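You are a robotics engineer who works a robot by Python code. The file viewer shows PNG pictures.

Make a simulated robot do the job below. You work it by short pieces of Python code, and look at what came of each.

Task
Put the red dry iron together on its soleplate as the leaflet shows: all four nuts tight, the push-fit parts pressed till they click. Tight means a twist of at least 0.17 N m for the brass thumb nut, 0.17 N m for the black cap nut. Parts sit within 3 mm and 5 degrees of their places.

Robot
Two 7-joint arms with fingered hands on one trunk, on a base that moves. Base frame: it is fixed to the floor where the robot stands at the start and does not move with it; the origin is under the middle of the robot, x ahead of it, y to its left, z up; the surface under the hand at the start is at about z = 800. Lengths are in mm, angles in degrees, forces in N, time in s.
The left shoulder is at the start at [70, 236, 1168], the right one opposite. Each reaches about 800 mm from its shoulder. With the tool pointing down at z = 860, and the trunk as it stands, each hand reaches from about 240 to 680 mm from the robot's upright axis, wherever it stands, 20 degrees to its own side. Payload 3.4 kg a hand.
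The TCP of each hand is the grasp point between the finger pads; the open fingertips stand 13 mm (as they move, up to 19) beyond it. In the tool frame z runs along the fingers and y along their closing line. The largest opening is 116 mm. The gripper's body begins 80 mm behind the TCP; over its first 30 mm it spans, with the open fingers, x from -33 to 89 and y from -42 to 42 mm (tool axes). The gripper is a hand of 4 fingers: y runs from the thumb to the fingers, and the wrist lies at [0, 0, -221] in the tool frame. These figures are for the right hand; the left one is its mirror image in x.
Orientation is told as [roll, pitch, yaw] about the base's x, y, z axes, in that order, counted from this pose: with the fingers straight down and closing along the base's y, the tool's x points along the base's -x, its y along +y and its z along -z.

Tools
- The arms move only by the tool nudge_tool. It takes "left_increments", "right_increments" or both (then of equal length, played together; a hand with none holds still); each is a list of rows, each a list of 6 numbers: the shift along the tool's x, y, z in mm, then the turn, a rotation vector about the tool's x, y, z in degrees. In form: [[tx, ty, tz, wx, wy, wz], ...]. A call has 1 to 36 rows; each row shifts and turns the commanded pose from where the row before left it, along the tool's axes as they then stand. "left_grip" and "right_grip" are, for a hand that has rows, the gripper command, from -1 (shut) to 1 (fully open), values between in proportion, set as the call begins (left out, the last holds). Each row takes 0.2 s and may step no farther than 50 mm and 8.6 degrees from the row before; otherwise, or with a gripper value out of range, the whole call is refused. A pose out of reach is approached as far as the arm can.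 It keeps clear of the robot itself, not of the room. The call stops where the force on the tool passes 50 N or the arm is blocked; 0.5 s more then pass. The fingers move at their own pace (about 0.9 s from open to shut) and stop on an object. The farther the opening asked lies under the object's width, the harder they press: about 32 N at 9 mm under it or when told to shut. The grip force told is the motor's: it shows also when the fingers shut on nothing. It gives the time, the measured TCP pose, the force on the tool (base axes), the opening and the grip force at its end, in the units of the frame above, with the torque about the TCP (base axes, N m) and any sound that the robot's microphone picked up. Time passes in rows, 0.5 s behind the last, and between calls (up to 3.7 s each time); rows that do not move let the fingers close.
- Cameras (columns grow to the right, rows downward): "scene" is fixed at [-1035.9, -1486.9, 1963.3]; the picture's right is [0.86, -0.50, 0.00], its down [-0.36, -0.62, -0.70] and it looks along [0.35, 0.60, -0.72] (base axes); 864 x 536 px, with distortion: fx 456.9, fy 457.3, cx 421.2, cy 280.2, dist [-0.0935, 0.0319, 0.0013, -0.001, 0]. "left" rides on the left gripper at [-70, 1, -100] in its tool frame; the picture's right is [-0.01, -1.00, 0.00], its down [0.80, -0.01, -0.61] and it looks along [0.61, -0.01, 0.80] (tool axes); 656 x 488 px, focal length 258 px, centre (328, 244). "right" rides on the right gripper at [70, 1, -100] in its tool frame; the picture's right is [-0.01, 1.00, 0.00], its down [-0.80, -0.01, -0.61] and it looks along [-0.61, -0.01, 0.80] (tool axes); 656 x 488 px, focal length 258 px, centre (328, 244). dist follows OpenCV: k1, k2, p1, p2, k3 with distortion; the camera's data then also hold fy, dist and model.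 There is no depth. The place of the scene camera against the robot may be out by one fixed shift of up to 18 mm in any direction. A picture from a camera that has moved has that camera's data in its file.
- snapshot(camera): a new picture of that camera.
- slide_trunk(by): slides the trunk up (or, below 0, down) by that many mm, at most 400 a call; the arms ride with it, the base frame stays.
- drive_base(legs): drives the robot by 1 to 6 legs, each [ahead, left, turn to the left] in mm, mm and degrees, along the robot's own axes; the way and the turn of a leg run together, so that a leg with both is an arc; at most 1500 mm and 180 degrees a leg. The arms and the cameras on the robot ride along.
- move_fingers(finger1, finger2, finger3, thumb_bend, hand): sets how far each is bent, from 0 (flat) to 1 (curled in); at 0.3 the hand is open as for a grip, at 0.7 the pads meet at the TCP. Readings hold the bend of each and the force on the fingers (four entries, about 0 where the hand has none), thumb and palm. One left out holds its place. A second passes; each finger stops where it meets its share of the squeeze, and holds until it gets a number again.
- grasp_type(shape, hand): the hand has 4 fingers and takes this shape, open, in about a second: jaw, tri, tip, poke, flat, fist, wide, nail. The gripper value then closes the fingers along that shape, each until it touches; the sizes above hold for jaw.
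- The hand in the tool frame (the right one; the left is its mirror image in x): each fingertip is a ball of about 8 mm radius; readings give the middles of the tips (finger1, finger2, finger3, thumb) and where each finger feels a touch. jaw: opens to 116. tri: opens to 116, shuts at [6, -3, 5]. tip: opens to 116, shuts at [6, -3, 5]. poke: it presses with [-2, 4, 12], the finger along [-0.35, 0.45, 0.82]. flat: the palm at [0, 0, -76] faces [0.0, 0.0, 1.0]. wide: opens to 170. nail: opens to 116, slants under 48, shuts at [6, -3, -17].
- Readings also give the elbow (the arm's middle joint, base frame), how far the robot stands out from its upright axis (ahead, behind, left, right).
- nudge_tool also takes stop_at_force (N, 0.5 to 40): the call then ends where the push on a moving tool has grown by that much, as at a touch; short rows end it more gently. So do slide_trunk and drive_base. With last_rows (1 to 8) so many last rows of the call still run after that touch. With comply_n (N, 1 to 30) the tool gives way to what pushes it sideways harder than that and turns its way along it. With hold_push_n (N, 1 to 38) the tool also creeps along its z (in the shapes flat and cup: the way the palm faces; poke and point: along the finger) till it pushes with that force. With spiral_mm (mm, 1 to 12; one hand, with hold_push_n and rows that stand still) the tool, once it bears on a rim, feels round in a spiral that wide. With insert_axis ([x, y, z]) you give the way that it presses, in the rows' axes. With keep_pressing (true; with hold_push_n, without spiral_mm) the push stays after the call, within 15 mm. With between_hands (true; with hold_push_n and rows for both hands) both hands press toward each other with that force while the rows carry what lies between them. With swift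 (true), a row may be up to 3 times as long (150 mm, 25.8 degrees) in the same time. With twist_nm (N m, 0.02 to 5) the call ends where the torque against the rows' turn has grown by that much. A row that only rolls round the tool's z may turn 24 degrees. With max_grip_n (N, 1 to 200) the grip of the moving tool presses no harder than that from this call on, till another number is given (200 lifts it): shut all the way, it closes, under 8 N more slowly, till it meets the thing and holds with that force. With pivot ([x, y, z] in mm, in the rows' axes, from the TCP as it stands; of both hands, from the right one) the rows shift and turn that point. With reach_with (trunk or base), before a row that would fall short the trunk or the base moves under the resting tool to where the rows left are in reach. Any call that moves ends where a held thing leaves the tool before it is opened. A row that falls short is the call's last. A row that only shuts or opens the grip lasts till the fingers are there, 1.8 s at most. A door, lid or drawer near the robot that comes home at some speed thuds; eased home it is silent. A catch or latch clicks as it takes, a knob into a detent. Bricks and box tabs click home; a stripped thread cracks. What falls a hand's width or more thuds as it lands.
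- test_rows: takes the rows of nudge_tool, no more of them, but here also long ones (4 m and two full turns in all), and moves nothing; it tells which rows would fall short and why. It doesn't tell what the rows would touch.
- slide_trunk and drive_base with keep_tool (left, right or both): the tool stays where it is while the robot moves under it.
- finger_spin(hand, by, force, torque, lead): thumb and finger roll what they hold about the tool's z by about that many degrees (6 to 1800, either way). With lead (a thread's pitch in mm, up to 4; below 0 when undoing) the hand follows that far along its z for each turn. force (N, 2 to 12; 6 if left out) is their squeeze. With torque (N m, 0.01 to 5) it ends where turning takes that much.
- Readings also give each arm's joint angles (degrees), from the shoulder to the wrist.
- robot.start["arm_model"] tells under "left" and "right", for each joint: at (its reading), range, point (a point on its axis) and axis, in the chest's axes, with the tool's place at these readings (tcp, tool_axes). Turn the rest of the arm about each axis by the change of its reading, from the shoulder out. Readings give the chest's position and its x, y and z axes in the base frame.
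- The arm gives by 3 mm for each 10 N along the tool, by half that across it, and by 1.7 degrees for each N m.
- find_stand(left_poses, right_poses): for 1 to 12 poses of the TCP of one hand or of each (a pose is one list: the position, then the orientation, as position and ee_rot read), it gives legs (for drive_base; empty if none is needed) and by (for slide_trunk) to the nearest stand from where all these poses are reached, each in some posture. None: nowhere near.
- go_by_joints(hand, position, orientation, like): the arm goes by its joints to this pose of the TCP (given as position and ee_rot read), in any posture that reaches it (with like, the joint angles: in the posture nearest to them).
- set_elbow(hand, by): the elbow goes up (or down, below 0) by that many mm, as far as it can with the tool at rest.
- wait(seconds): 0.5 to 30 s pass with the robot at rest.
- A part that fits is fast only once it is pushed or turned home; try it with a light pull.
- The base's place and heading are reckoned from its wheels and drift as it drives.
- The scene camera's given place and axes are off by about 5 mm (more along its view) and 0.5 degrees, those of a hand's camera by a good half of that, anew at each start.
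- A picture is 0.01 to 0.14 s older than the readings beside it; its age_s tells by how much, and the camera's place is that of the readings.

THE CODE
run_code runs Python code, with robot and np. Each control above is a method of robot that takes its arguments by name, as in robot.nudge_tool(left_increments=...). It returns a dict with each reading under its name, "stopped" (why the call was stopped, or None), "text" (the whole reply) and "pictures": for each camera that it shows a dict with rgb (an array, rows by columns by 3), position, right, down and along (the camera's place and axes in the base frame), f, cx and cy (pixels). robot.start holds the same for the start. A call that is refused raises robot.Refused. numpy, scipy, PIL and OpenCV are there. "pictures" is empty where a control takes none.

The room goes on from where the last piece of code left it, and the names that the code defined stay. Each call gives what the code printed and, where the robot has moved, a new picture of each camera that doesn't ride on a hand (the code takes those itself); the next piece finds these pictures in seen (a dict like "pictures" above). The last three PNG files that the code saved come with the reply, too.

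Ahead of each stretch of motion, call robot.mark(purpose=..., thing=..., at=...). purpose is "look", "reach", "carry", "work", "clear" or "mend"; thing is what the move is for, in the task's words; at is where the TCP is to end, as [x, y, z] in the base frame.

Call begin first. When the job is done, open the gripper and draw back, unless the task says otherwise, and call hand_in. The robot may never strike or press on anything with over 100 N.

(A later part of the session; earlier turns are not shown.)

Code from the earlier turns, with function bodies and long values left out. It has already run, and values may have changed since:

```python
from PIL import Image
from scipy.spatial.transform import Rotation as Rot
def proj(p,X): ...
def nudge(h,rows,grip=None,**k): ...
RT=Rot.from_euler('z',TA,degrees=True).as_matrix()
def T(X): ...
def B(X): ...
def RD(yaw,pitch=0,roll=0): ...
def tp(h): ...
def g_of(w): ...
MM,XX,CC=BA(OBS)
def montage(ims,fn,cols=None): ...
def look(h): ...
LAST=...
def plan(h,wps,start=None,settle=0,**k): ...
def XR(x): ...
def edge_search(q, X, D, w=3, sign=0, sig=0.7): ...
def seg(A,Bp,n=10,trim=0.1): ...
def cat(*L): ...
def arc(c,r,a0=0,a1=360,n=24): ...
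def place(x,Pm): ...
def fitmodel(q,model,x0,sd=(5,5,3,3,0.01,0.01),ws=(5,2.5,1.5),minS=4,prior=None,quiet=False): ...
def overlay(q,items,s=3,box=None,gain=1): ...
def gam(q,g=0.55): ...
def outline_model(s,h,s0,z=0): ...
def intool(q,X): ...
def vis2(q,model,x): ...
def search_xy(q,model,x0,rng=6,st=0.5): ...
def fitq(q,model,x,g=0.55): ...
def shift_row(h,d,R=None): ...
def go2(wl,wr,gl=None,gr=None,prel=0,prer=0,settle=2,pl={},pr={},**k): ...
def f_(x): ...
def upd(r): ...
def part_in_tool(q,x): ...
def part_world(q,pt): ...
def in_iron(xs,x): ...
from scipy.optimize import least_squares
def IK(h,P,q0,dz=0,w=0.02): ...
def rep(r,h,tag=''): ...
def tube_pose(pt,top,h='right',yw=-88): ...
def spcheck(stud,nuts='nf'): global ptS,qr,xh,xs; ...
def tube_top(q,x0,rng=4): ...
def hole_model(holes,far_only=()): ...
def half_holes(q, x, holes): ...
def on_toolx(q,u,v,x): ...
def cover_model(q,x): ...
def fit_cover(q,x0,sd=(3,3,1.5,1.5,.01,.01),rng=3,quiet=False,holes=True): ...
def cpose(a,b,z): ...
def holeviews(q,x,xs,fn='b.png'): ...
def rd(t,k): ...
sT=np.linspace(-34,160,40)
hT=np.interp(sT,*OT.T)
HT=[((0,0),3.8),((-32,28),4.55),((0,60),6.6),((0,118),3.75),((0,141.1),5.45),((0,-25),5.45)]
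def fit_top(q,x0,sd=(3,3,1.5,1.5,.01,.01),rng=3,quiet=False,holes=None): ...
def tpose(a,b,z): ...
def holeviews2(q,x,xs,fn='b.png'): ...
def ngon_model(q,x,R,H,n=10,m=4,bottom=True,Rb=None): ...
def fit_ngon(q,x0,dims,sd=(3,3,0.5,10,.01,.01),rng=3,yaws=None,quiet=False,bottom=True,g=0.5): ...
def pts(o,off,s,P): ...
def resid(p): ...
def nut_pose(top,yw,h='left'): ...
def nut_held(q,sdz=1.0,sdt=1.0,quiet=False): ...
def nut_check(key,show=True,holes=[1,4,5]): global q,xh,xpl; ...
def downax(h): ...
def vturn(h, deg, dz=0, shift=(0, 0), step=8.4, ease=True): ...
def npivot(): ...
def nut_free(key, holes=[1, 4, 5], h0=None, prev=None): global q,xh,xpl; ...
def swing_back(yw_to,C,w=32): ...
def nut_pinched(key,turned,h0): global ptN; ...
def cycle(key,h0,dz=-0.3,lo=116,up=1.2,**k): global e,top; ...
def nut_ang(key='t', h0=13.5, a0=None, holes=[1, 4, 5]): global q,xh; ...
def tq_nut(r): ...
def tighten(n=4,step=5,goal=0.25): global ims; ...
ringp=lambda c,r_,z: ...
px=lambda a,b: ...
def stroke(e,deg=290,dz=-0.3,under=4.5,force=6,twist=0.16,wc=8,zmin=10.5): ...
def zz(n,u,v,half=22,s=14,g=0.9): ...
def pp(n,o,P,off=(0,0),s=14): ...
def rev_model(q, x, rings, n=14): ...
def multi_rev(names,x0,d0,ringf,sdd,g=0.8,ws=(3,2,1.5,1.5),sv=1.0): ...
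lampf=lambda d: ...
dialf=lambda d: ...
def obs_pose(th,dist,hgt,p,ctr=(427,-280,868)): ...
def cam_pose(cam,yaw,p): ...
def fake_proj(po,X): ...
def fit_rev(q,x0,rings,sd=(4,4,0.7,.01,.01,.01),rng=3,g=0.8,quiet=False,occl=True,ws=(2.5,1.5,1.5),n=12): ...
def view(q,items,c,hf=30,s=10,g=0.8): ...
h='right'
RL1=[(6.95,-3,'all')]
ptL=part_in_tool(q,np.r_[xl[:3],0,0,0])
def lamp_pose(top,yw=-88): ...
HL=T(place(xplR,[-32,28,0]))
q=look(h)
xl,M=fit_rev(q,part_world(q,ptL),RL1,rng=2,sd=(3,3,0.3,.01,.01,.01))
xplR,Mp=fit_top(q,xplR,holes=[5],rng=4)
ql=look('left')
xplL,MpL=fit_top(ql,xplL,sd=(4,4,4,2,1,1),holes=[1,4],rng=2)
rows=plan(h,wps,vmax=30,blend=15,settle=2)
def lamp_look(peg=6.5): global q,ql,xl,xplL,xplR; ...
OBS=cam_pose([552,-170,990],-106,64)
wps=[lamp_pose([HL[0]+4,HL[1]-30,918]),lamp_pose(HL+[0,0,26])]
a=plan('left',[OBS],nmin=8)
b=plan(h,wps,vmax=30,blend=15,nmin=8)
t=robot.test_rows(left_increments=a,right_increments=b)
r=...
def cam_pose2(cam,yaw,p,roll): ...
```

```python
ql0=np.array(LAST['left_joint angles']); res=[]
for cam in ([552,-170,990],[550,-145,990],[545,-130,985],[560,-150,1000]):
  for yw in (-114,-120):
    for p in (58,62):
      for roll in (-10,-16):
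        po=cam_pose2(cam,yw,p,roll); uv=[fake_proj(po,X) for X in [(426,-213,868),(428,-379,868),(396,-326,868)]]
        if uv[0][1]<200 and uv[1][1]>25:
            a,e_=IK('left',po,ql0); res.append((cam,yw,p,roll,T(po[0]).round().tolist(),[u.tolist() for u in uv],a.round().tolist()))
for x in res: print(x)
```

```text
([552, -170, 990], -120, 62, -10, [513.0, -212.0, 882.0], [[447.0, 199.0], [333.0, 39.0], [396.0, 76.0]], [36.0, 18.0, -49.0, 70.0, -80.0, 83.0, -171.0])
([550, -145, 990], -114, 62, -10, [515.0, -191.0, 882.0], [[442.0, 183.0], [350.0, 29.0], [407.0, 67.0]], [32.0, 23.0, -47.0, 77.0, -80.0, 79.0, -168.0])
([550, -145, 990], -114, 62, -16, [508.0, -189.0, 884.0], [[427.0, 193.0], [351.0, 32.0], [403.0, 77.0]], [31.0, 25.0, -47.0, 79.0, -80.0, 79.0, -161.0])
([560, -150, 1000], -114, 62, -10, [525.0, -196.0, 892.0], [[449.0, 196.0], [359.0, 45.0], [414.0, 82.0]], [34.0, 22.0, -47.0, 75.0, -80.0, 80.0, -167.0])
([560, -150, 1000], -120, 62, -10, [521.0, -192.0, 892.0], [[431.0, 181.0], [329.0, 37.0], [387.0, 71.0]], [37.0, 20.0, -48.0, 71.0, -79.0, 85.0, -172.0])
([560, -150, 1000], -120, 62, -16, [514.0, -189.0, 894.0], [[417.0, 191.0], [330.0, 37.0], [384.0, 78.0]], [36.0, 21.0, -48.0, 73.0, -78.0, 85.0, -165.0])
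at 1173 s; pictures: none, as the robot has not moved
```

```python
OBS=cam_pose2([555,-157,994],-114,63,-12)
a=plan('left',[OBS],vmax=12); b=plan(h,wps,vmax=30,blend=15)
t=robot.test_rows(left_increments=a); t2=robot.test_rows(right_increments=b); print(t['text'][:100],t2['text'][:100])
if 'every row' in t['text'] and 'every row' in t2['text']:
    r=go2([OBS],wps,gl=g_of(8),pl=dict(vmax=12),pr=dict(vmax=30,blend=15)); rep(r,h,'carry'); print(r['left_joint angles'],r['right_joint angles'])
    lamp_look()
```

```text
every row is in reach
left fingertips at the last pose, as now bent (base frame): [[568.0, -129.0, 8 every row is in reach
right fingertips at the last pose, as now bent (base frame): [[442.0, -219.0, 
rows 7
  || right hand out of reach, approached as far as the arm can: row 2 (row 2: joint 4 at its end (1 is at the shoulder); short by 17.0 mm and 0.0 degrees)
carry yaw -88 stop  | F [ 0.5  0.6 -0.1] mean None tq 0.000 w 10.3 ff [0.0, 5.1, 4.8, 0.0, 0.1, 0.0] touch [None, [-18.4, 7.2, 4.5], [-18.3, -7.2, 6.0], None] []
[35.4, 19.8, -46.7, 77.1, -79.4, 80.0, -170.3] [95.0, 87.7, -114.2, 143.9, 79.6, -72.4, 54.6]
R337 tool(T) [ 400.44 -422.94  940.8 ] [ -0.56   8.03 -87.96] read [ 400.8 -423.   942.1]
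R337 fit [ 400.82 -440.4   935.29    0.01   -0.08    0.63] Q 0.77 n 13
[-18.05848063  -0.21188688   3.02161374]
R337 top plate [ 425.26 -353.52  868.78    0.16    0.      0.  ] Q 0.88 in tool [57.76 28.06 80.62]
lamp in plate [   7.31125768 -114.8079596    66.5130208 ]
L338 tool(T) [ 526.13 -217.59  916.96] [  -6.95  -63.26 -106.86] read [ 526.2 -218.9  918.7]
L338 top plate [ 426.35 -353.31  865.63    0.11    0.05   -0.02] Q 0.99 in tool [-25.62 -35.77 170.51]
at 1177 s; pictures: scene, a.png, b.png
```

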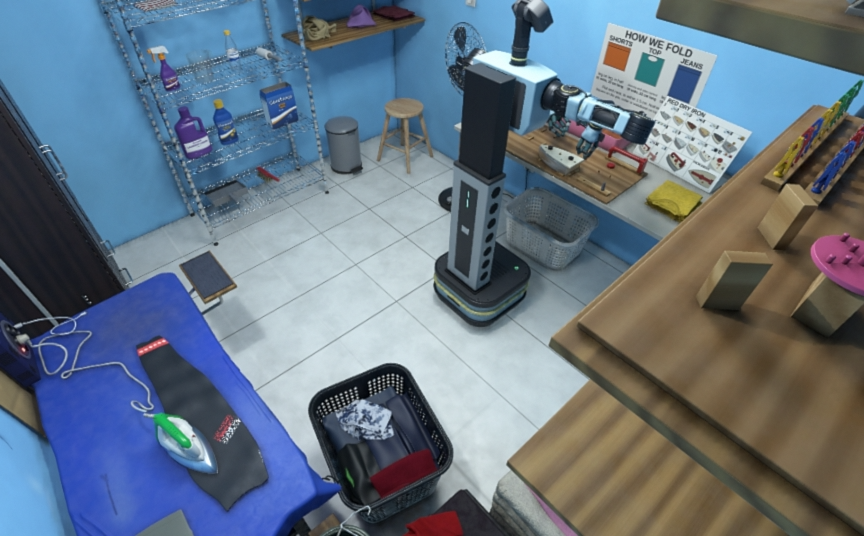

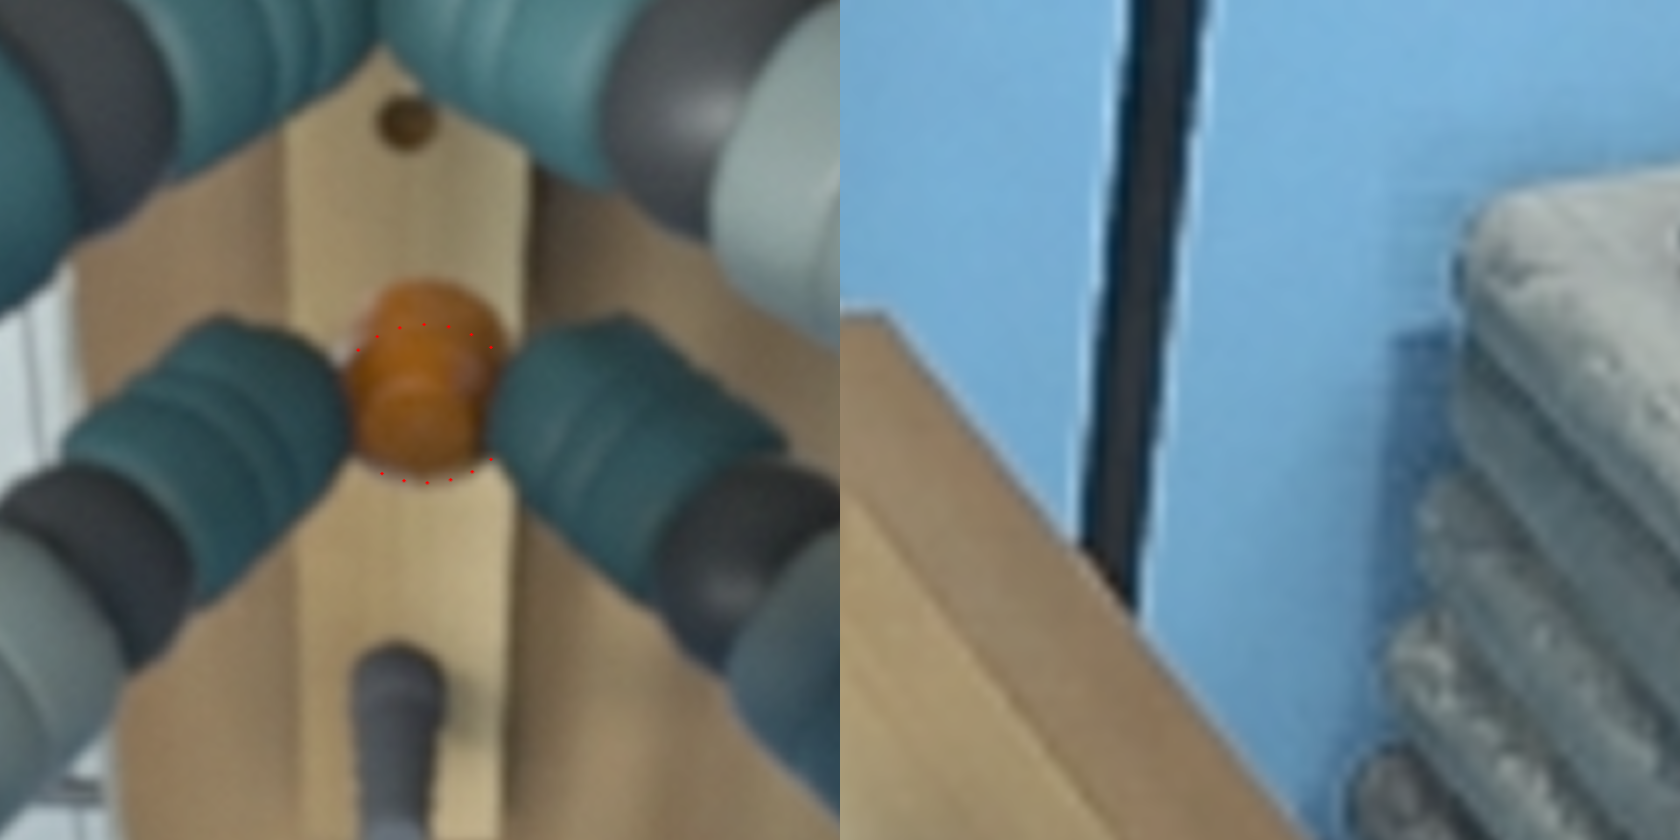

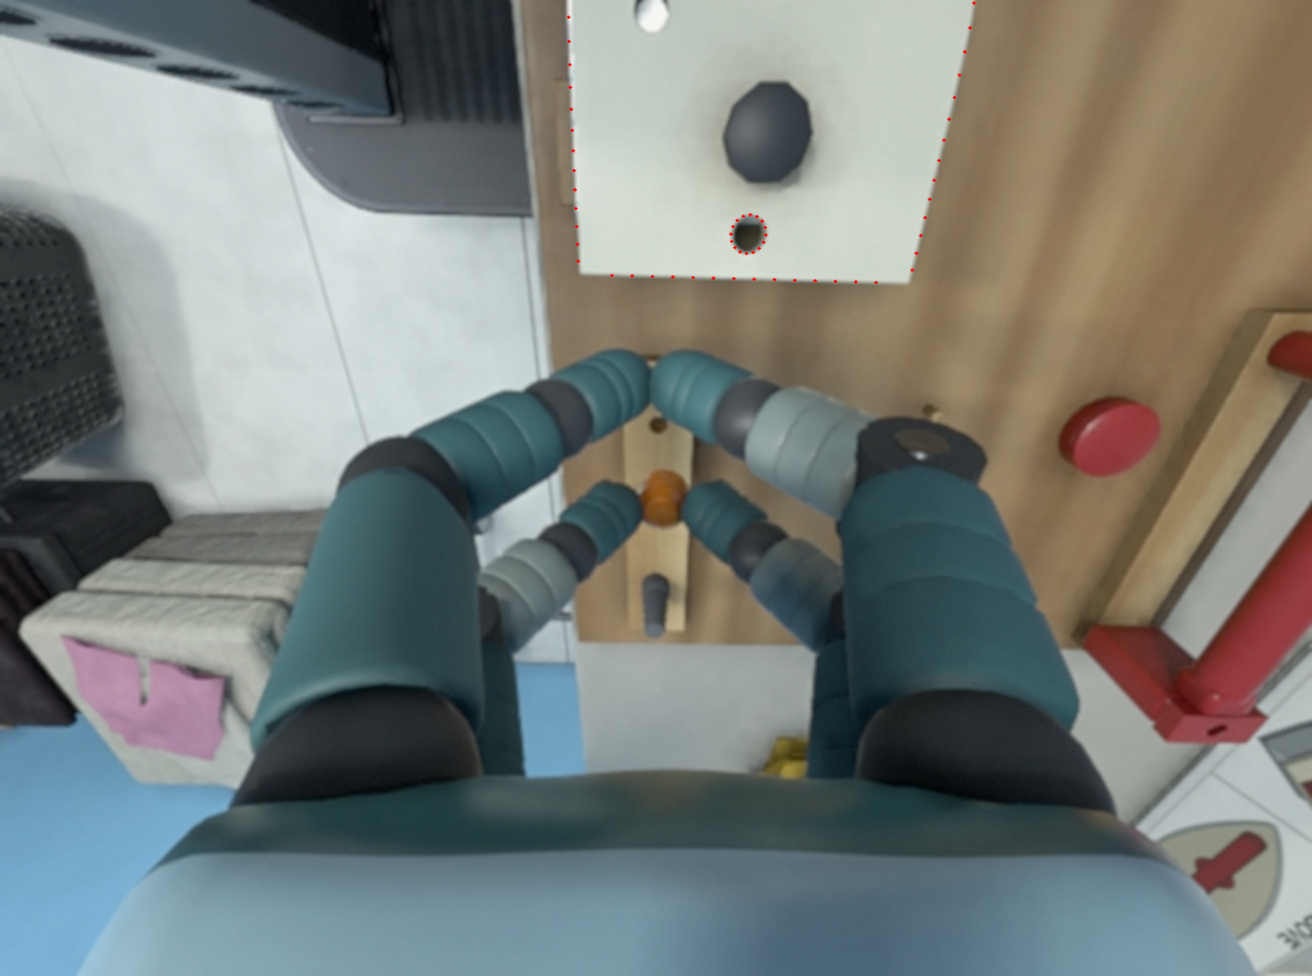

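```python
wps=[lamp_pose([412,-425,912]),lamp_pose([410,-365,907]),lamp_pose([HL[0]+1,HL[1]-4,904]),lamp_pose(HL+[0,0,26])]
b=plan(h,wps,vmax=28,blend=12); a=plan('left',[OBS],vmax=12,nmin=len(b)); print(len(a),len(b))
n=max(len(a),len(b))+2; a+=[[0.]*6]*(n-len(a)); b+=[[0.]*6]*(n-len(b))
t=robot.test_rows(left_increments=a,right_increments=b); print(t['text'][:300])
print([IK(h,w_,np.array(LAST['right_joint angles']))[0][3].round(1) for w_ in wps])
if 'short' not in t['text']:
    r=upd(robot.nudge_tool(left_increments=a,right_increments=b)); rep(r,h,'carry'); print(r['left_joint angles'],r['right_joint angles'])
    lamp_look()
```

```text
7 7
every row is in reach
left fingertips at the last pose, as now bent (base frame): [[557.0, -128.0, 899.0], [554.0, -109.0, 866.0], [530.0, -106.0, 870.0], [534.0, -125.0, 903.0]]
right fingertips at the last pose, as now bent (base frame): [[444.0, -217.0, 899.0], [459.0, -252.0, 892.0], [434.0, -25
[np.float64(140.1), np.float64(139.6), np.float64(140.4), np.float64(139.4)]
carry yaw -88 stop  | F [ 0.2  0.4 -0.4] mean [ 0.15  0.34 -0.24] tq -0.003 w 10.3 ff [0.0, 4.8, 4.6, 0.0, 0.0, 0.1] touch [None, [-17.7, 6.7, 4.9], [-18.6, -6.9, 6.7], None] []
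[32.6, 21.5, -47.3, 75.9, -79.2, 78.9, -165.9] [89.6, 54.3, -118.0, 139.8, 67.8, -64.3, 87.0]
R339 tool(T) [ 394.83 -308.68  898.24] [ -0.01   7.99 -87.9 ] read [ 394.8 -308.6  898.8]
R339 fit [ 395.65 -325.41  892.66   -0.     -0.1     0.09] Q 0.54 n 13
[-17.36601456   0.21084396   3.19670426]
R339 top plate [ 424.36 -351.73  869.65    1.04    0.      0.  ] Q 0.75 in tool [-47.65  27.93  22.18]
lamp in plate [ 3.77806328 -1.16604952 23.00755513]
L340 tool(T) [ 518.15 -203.6   886.42] [-22.65 -60.92 -88.6 ] read [ 518.4 -203.5  885.9]
L340 top plate [ 426.28 -353.98  867.11    0.17   -0.03   -0.12] Q 0.87 in tool [-55.1  -34.69 164.89]
at 1181 s; pictures: scene, a.png, b.png
```

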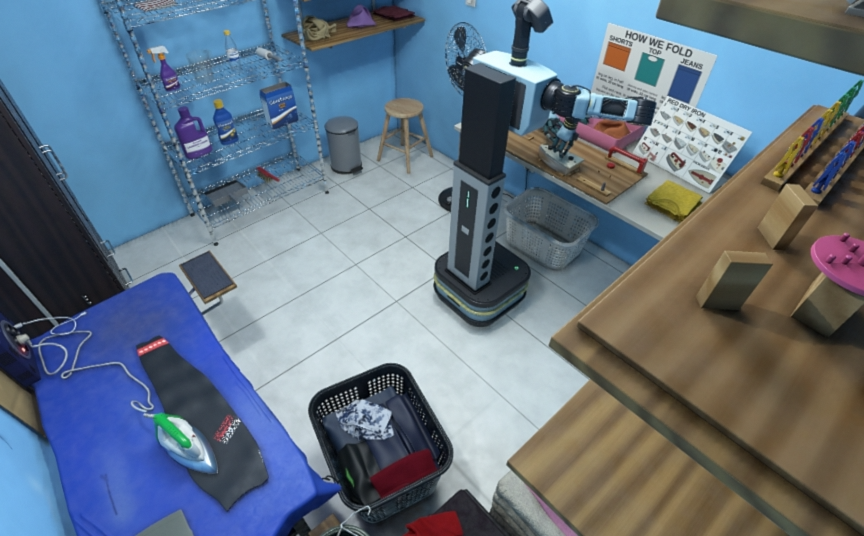

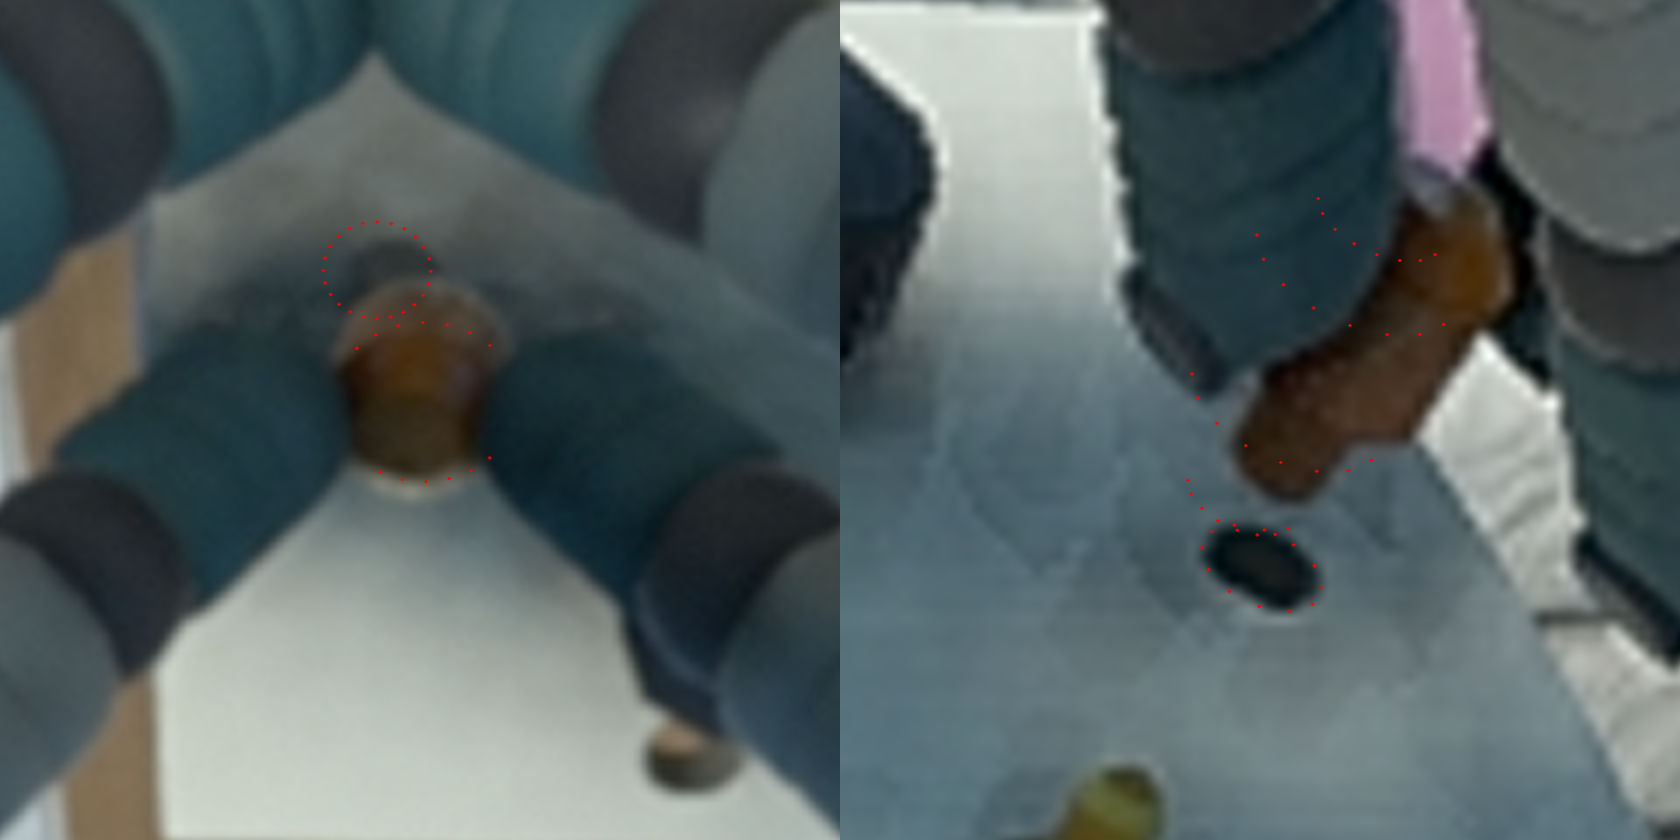

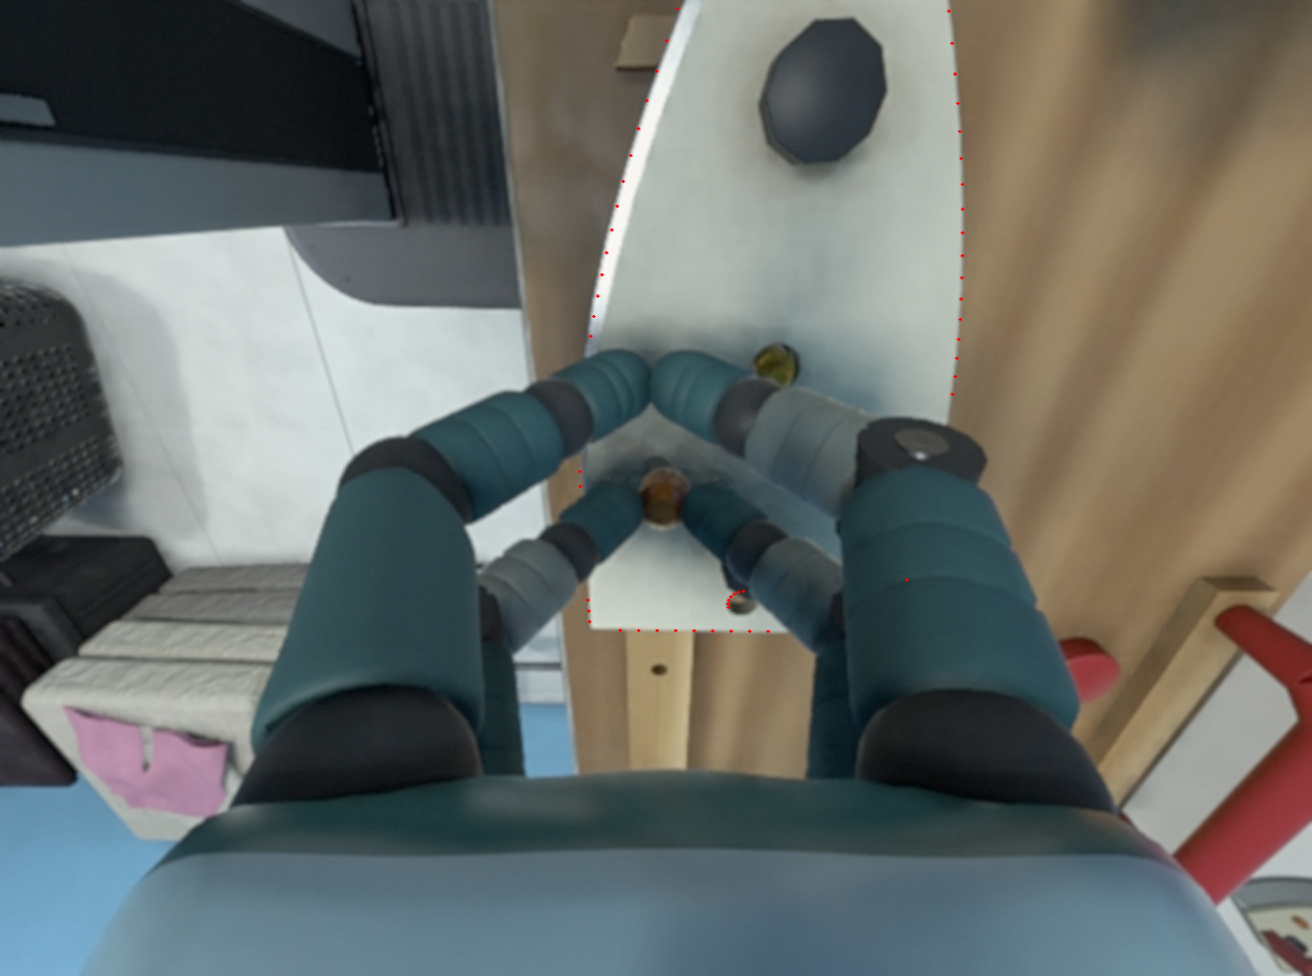

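```python
def fit_plate(q,x0,holes,sd=(3,3,1.2,0.5,.01,.01),rng=3,keep=None,quiet=False):
    x0=np.array(x0,float); M=vis2(q,cat(half_holes(q,x0,[HT[i] for i in holes]),outline_model(sT,hT,-38.0)),x0); uv=proj(q,place(x0,M[0])); ok=(uv[:,1]>4)&(uv[:,0]>4)&(uv[:,0]<651)
    if keep is not None: ok&=keep(M[0],uv)
    M=(M[0][ok],M[1][ok]); G=gam(q,0.9)
    x=search_xy(G,M,x0,rng,0.5); x=fitmodel(G,M,x,sd=sd,ws=(2.5,1.5,1.5),prior=np.r_[x[:2],x0[2:]],quiet=True)
    if not quiet: print(q['name'],'plate',x.round(2),'Q %.2f'%fitq(q,M,x),'n',len(M[0]))
    return x,M
noleft=lambda P_,uv: ~((P_[:,0]<-8)&(P_[:,1]>0))
xplR,Mp=fit_plate(q,[426.3,-354,868,0,0,0],[2,5],keep=noleft)
xplL,MpL=fit_plate(ql,xplL,[1,2,4],sd=(4,4,4,1,1,1),rng=1)
Image.fromarray(overlay(gam(q,0.8),[place(xplR,Mp[0]),place(xplR,arc([-32,28,0],4.55)[0])],s=4,box=(260,100,500,340))).save('a.png')
Image.fromarray(overlay(gam(ql,0.8),[place(xplL,MpL[0])],s=4,box=(270,10,540,270))).save('b.png')
c=place(xplL,[-32,28,12]); uL,vL=proj(ql,c).astype(int); c=place(xplR,[-32,28,18]); uR,vR=proj(q,c).astype(int)
CC['a']=ql; CC['b']=q
montage([zz('a',uL,vL,26,16,0.6),zz('b',uR,vR,26,16,0.6)],'c.png'); del CC['a'],CC['b']
```

```text
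R339 plate [ 425.23 -354.86  866.82   -0.05    0.      0.  ] Q 0.98 n 44
L340 plate [ 426.22 -354.05  867.08    0.21   -0.07   -0.06] Q 0.90 n 109
at 1181 s; pictures: a.png, b.png, c.png
```

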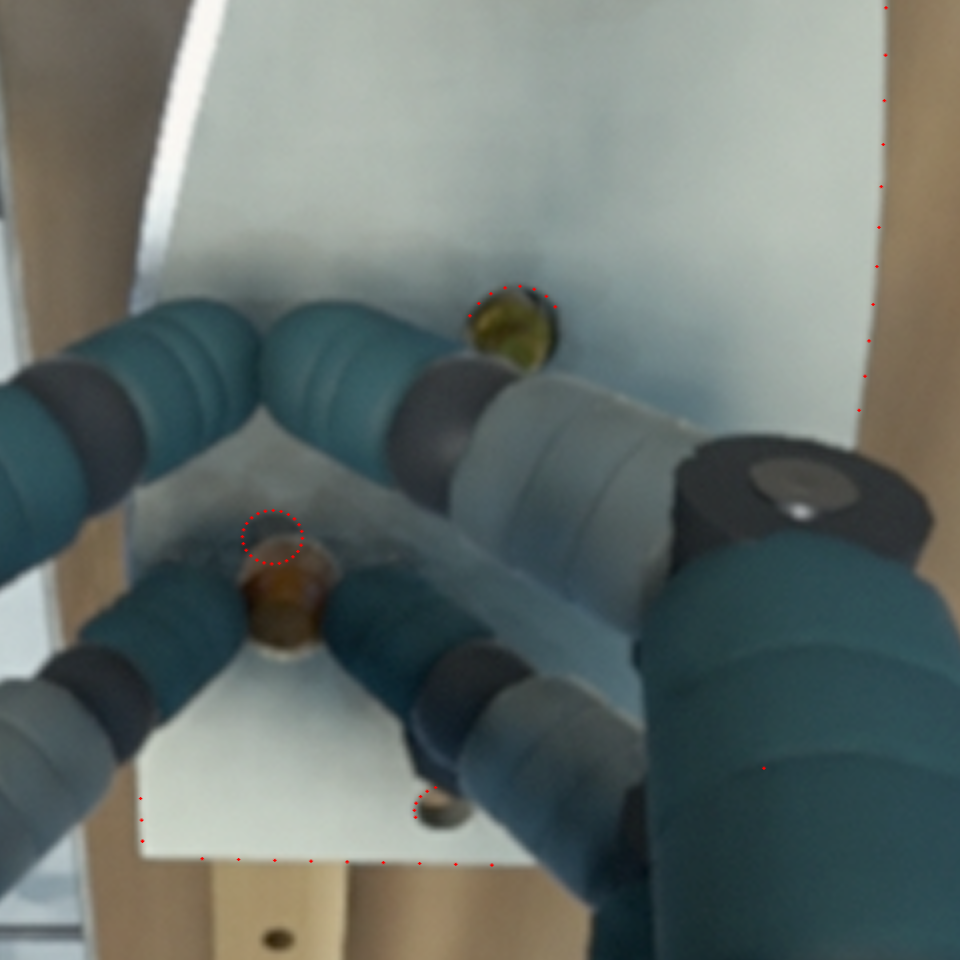

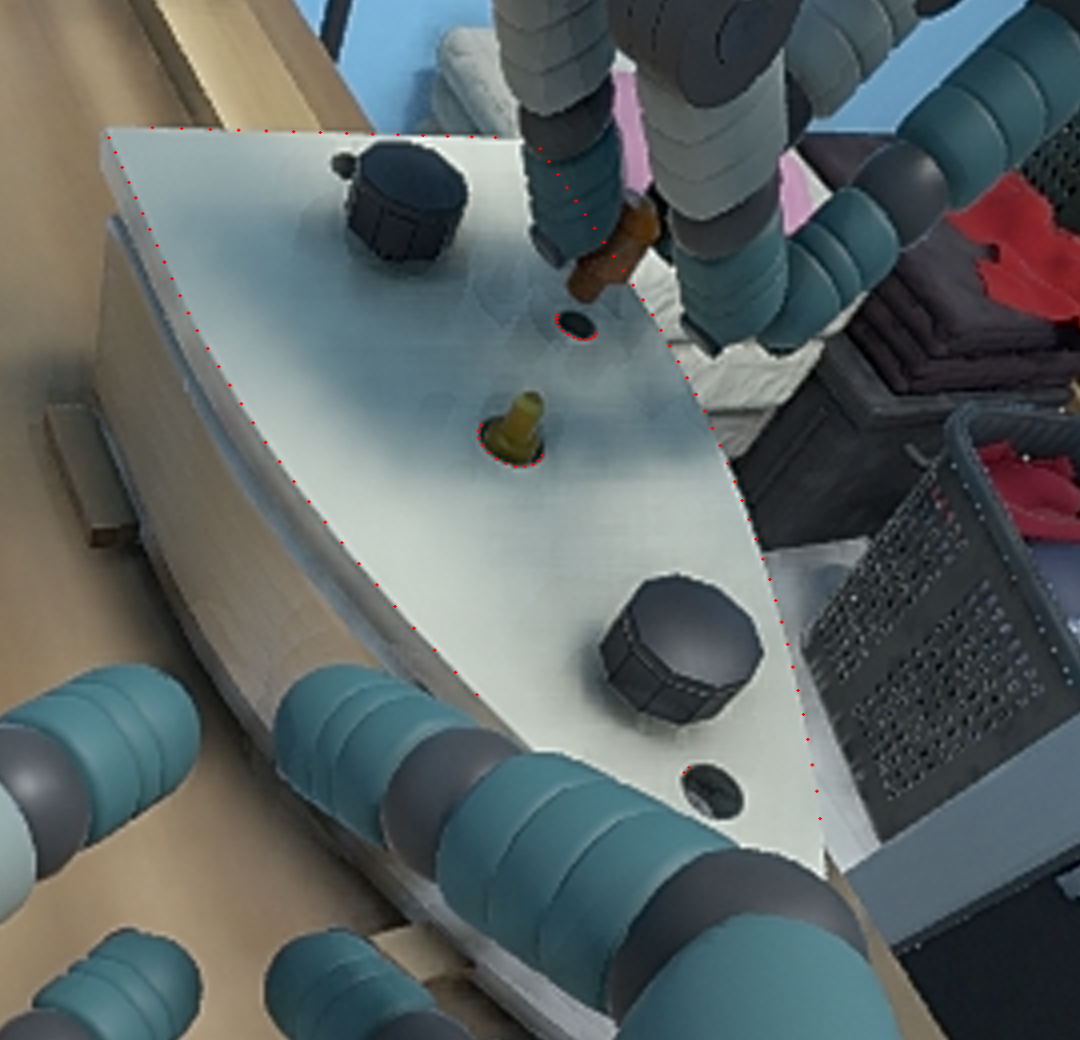

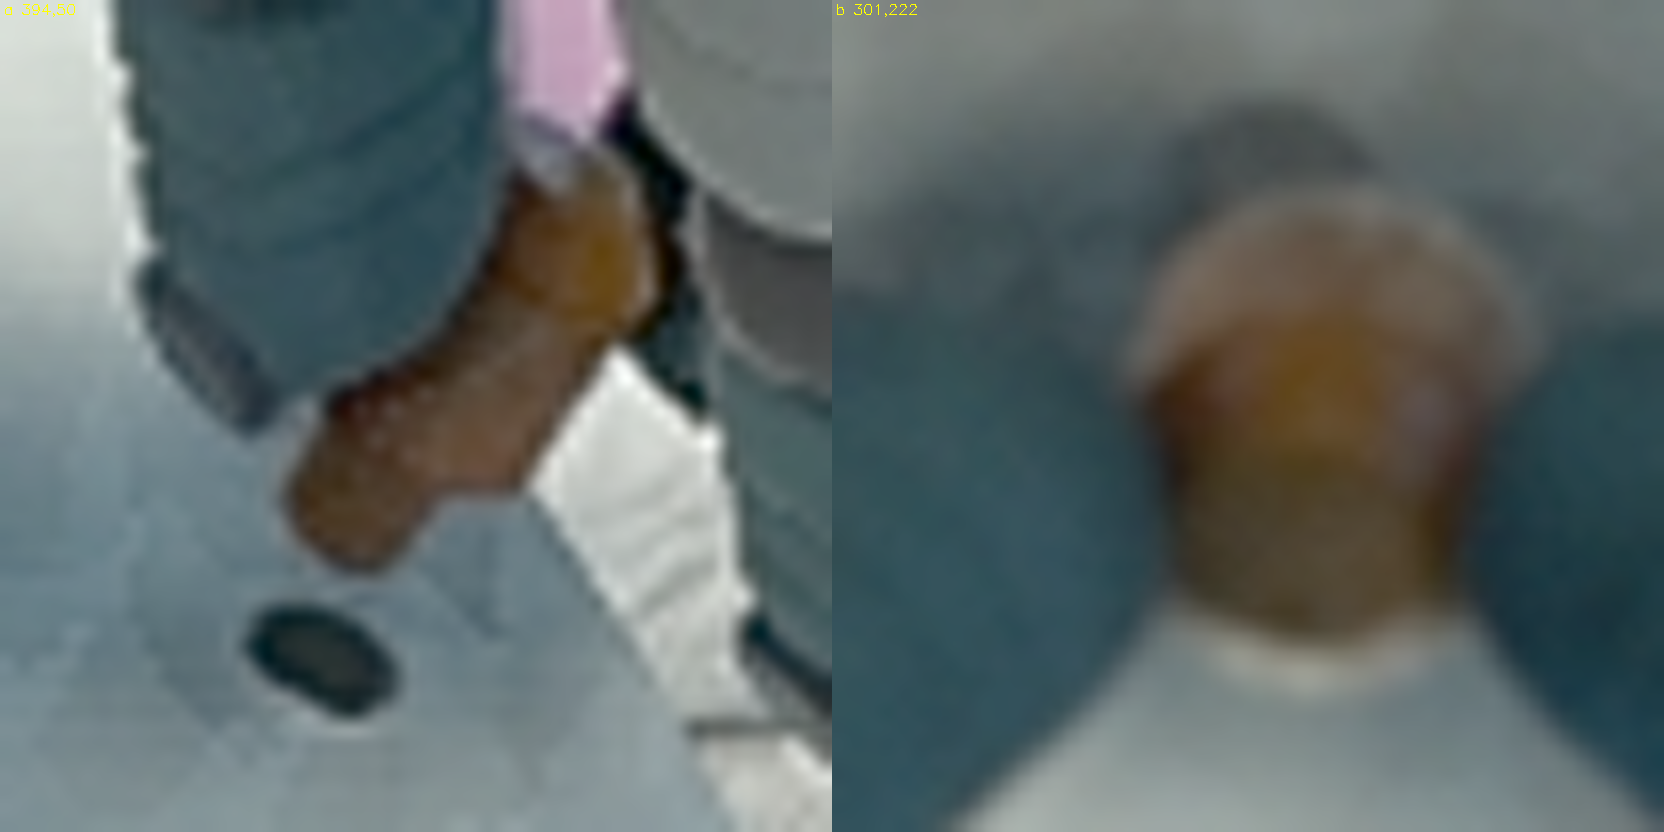

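```python
def to_world(xp,xi):
    # pose xi given in the plate's frame -> table pose
    p,Q_=XR(np.array(xp,float)); Qi=Rot.from_euler('zxy',xi[3:6],degrees=True).as_matrix()
    return np.r_[T(p+Q_@xi[:3]),Rot.from_matrix(RT.T@Q_@Qi).as_euler('zxy',degrees=True)]
def azim(q,x):
    p,Q_=XR(np.array(x,float)); d=Q_.T@(q['position']-p); return np.degrees(np.arctan2(d[1],d[0]))
def side(az,s,r0,z0,z1,n=4,r1=None):
    a=np.radians(az+90*s); u=np.array([np.cos(a),np.sin(a),0]); return seg(u*r0+[0,0,z0],u*(r0 if r1 is None else r1)+[0,0,z1],n,0.05)
def stereo(views,xi0,d0,sd,sdd,ws=(2.5,1.5,1.2),g=0.6,minS=1.2,quiet=False):
    # views: (picture, plate pose, model function(az,d)); fits the pose in the plate's frame and the sizes d
    v=np.r_[xi0,d0].astype(float); v0=v.copy(); S=np.r_[sd,sdd]
    for w in ws:
        obs=[]
        for qq,xp,mf in views:
            x=to_world(xp,v[:6]); az=azim(qq,x); M=mf(az,v[6:]); uv,nv,m=edge_search(gam(qq,g),place(x,M[0]),M[1]@XR(x)[1].T,w); obs.append((uv,nv,m>minS,az))
        def f(y):
            E=[]
            for (qq,xp,mf),(uv,nv,ok,az) in zip(views,obs):
                x=to_world(xp,y[:6]); e=((proj(qq,place(x,mf(az,y[6:])[0]))-uv)*nv).sum(1)[ok]/0.3; E.append(np.sign(e)*np.sqrt(2*np.log1p(e*e/2)))
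            return np.r_[np.concatenate(E),(y-v0)/S]
        s=least_squares(f,v); v=s.x
    err=np.sqrt(np.diag(np.linalg.inv(s.jac.T@s.jac)))
    if not quiet: print('stereo',v.round(2),'+-',err.round(2))
    P_=[place(to_world(xp,v[:6]),mf(azim(qq,to_world(xp,v[:6])),v[6:])[0]) for qq,xp,mf in views]
    return v,P_
def lampL(az,d):
    rp,Lp=d; return cat(arc([0,0,-12-Lp],rp,az-85,az+85,9),side(az,1,rp,-15,-12-Lp+.5,3),side(az,-1,rp,-15.5,-12-Lp+.5,3),side(az,1,6.95,-5,-11.5,5),arc([0,0,-12],6.95,az+42,az+80,4),arc([0,0,-3],6.95,az+5,az+60,4))
def lampR(az,d): return cat(arc([0,0,-12],6.95,az-75,az+75,13),arc([0,0,0],4.3,az+180-55,az+180+55,7),arc([0,0,-3],6.95,az-45,az+45,6))
xi0=np.r_[in_iron(xplR,xl),0,0,0]; print(xi0)
v,P_=stereo([(ql,xplL,lampL),(q,xplR,lampR)],xi0,[4,6.5],[3,3,3,.01,6,6],[0.5,2],ws=(3,2.5,1.5,1.2))
Qi=Rot.from_euler('zxy',v[3:6],degrees=True).as_matrix(); tipi=v[:3]+Qi@[0,0,-12-v[7]]; print('peg tip vs hole',tipi-[-32,28,0])
montage([view(ql,[P_[0]],place(xplL,[-32,28,12]),26,16,0.6),view(q,[P_[1]],place(xplR,[-32,28,18]),26,16,0.6)],'a.png')
```

```text
[-29.59976144  29.42637896  25.84250672   0.           0.           0.        ]
stereo [-30.65  28.37  25.23   0.     0.15  -7.2    3.47   5.93] +- [0.1  0.15 0.18 0.01 0.64 0.61 0.09 0.2 ]
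peg tip vs hole [3.59855816 0.41944921 7.4360684 ]
at 1181 s; pictures: a.png
```

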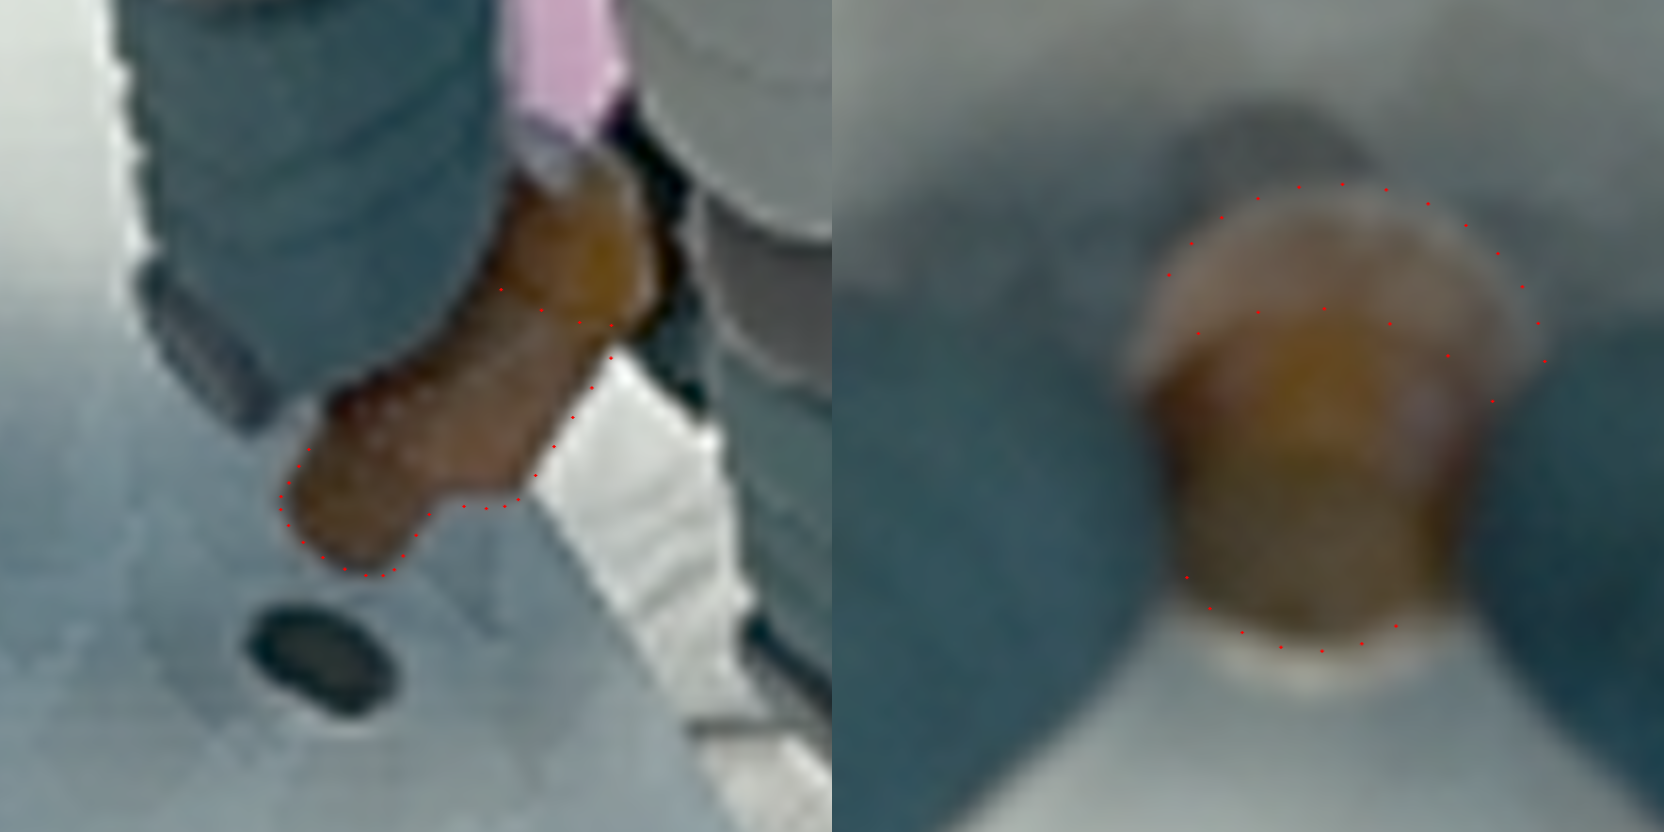

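```python
ptL=part_in_tool(q,to_world(xplR,v[:6])); vL_=v.copy()
def lamp_look(sd=[2,2,2,.01,4,4]):
    global q,ql,xplR,xplL,v,tipi
    q=look(h); xplR,Mp=fit_plate(q,xplR,[2,5],keep=noleft); ql=look('left'); xplL,MpL=fit_plate(ql,xplL,[2,4],sd=(3,3,3,.5,.5,.5),rng=2)
    x=part_world(q,ptL); xi0=np.r_[in_iron(xplR,x),x[3]-xplR[3],x[4:]]
    v,P_=stereo([(ql,xplL,lampL),(q,xplR,lampR)],xi0,[3.5,5.95],sd,[0.05,0.1],ws=(2,1.5,1.2))
    Qi=Rot.from_euler('zxy',v[3:6],degrees=True).as_matrix(); tipi=v[:3]+Qi@[0,0,-12-v[7]]-[-32,28,0]; print('top',(v[:3]-[-32,28,0]).round(2),'peg tip vs hole',tipi.round(2),'| from the tool alone',(xi0[:3]-[-32,28,0]).round(2))
    montage([view(ql,[P_[0],place(xplL,arc([-32,28,0],4.55,n=10)[0])],place(xplL,[-32,28,8]),26,16,0.6),view(q,[P_[1]],place(xplR,[-32,28,12]),26,16,0.6)],'a.png')
r=nudge(h,[shift_row(h,[-2.2,-0.3,-2.7]),shift_row(h,[-0.9,-0.1,-2.6])]+[[0.]*6]*2); rep(r,h,'hover')
lamp_look()
```

```text
hover yaw -88 stop  | F [-0.5 -0.2  0.2] mean [-0.18 -0.07 -0.18] tq -0.000 w 10.3 ff [0.1, 4.8, 4.4, 0.1, 0.1, 0.0] touch [None, [-17.6, 6.6, 5.6], [-18.7, -6.4, 7.3], None] []
R341 tool(T) [ 393.06 -309.32  892.91] [ -0.02   8.13 -87.94] read [ 392.4 -308.1  893.2]
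R341 plate [ 425.93 -354.82  867.53   -0.18   -0.      0.  ] Q 0.96 n 46
L342 tool(T) [ 518.15 -203.59  886.42] [-22.65 -60.92 -88.6 ] read [ 518.4 -203.5  886. ]
L342 plate [ 426.33 -353.87  867.12    0.19   -0.04   -0.14] Q 0.90 n 97
stereo [-33.25  27.61  19.25   0.08   0.33  -7.49   3.48   5.97] +- [0.1  0.12 0.15 0.01 0.54 0.62 0.05 0.09]
top [-1.25 -0.39 19.25] peg tip vs hole [ 1.09 -0.29  1.44] | from the tool alone [-1.19 -0.38 19.14]
at 1185 s; pictures: scene, a.png
```

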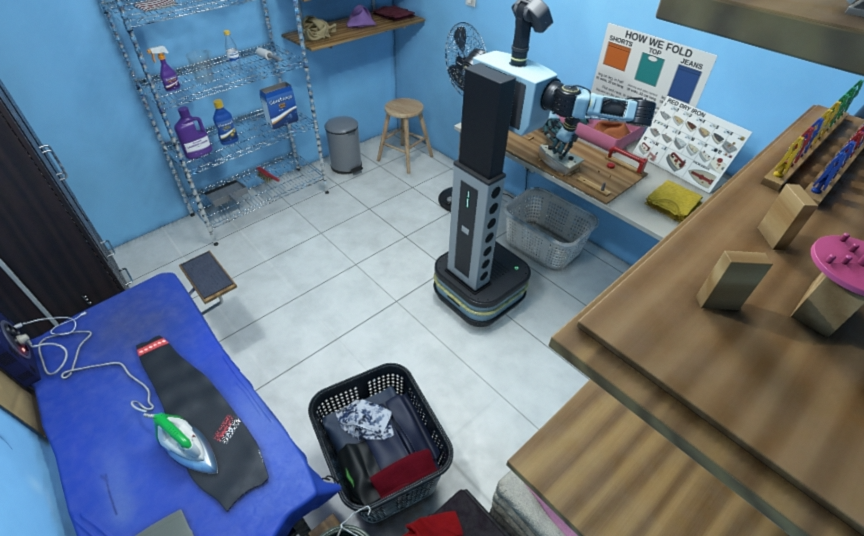

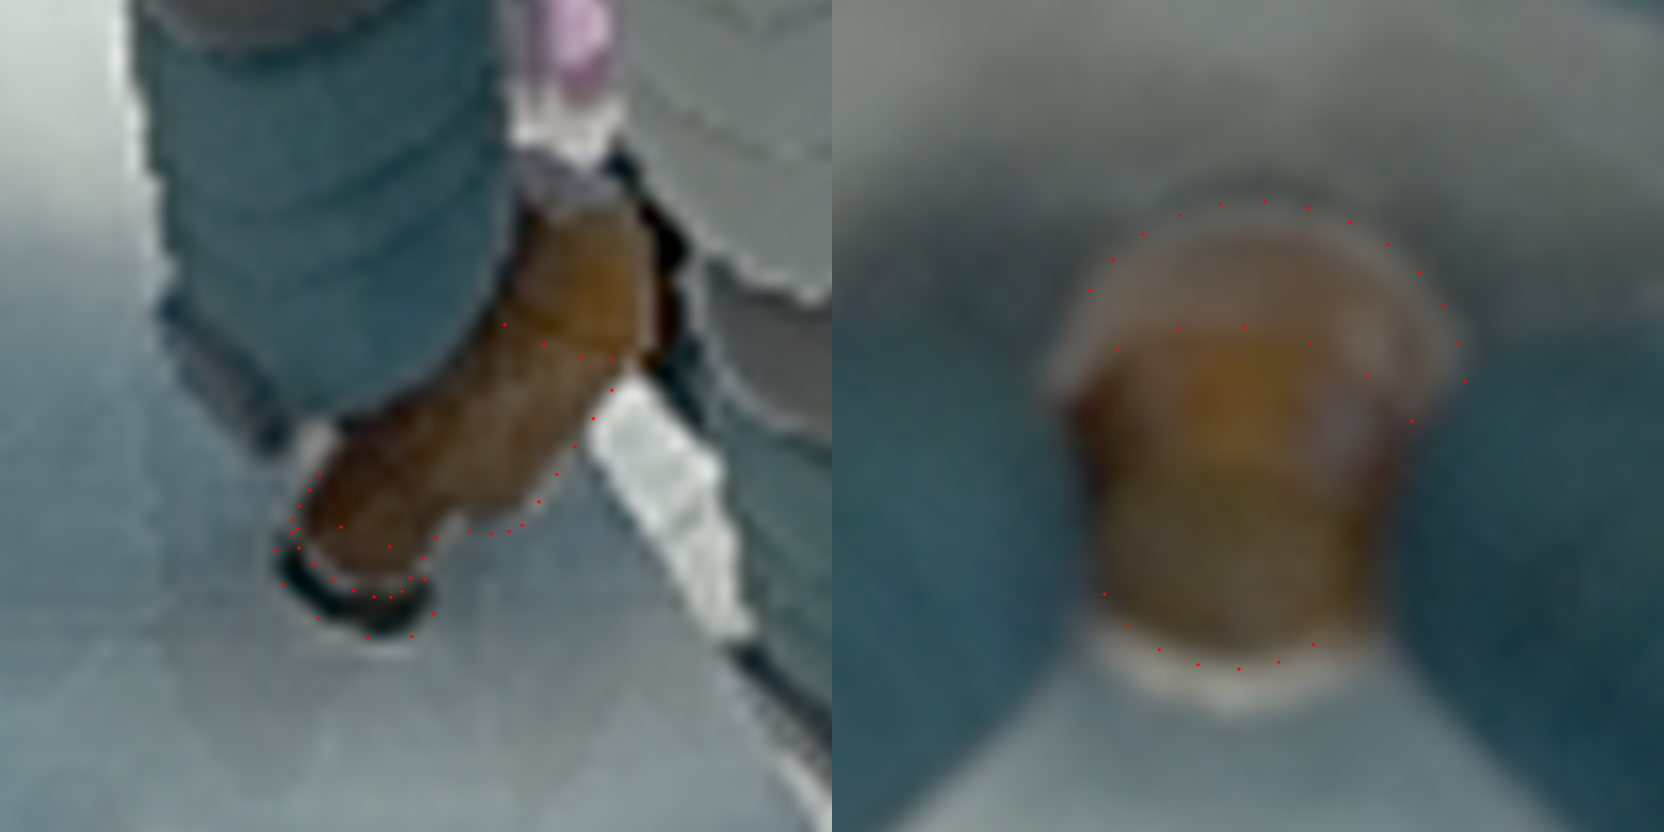

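```python
robot.mark(purpose='work',thing='orange lamp',at=lamp_pose(HL+[0,0,12])[0].tolist())
r=nudge(h,[shift_row(h,[-0.6,0.25,-1.2]),shift_row(h,[0,0,-1.5]),shift_row(h,[0.4,0,-1.0]),shift_row(h,[0.4,0,0])]+[[0.]*6]*6,hold_push_n=3.5,insert_axis=downax(h)); rep(r,h,'press'); print(r['right_fingertips'])
lamp_look()
```

```text
press yaw -88 stop  | F [-0.1 -0.9  3.1] mean [ 0.14 -0.33  2.62] tq 0.002 w 10.2 ff [0.0, 6.0, 6.2, 0.0, 0.1, 0.0] touch [None, [-18.2, 7.4, 5.3], [-17.3, -7.0, 6.3], None] []
[[19.1, 5.1, 2.7], [-18.5, 12.7, 4.1], [-19.6, -12.2, 5.7], [17.6, -9.2, 2.6]]
R343 tool(T) [ 392.81 -308.88  883.89] [  0.05   7.95 -87.96] read [ 393.4 -308.   885.3]
R343 plate [ 425.56 -354.7   866.57   -0.23   -0.      0.  ] Q 0.83 n 52
L344 tool(T) [ 518.08 -203.49  886.42] [-22.64 -60.92 -88.61] read [ 518.3 -203.5  886.1]
L344 plate [ 426.4  -353.71  867.01    0.17    0.     -0.19] Q 0.88 n 97
stereo [-33.31  26.87  10.18   0.12  -3.37  -6.82   3.51   5.99] +- [0.1  0.12 0.14 0.01 0.61 0.71 0.05 0.09]
top [-1.31 -1.13 10.18] peg tip vs hole [ 0.82 -2.19 -7.65] | from the tool alone [-1.1  -0.1  11.14]
at 1188 s; pictures: scene, a.png
```

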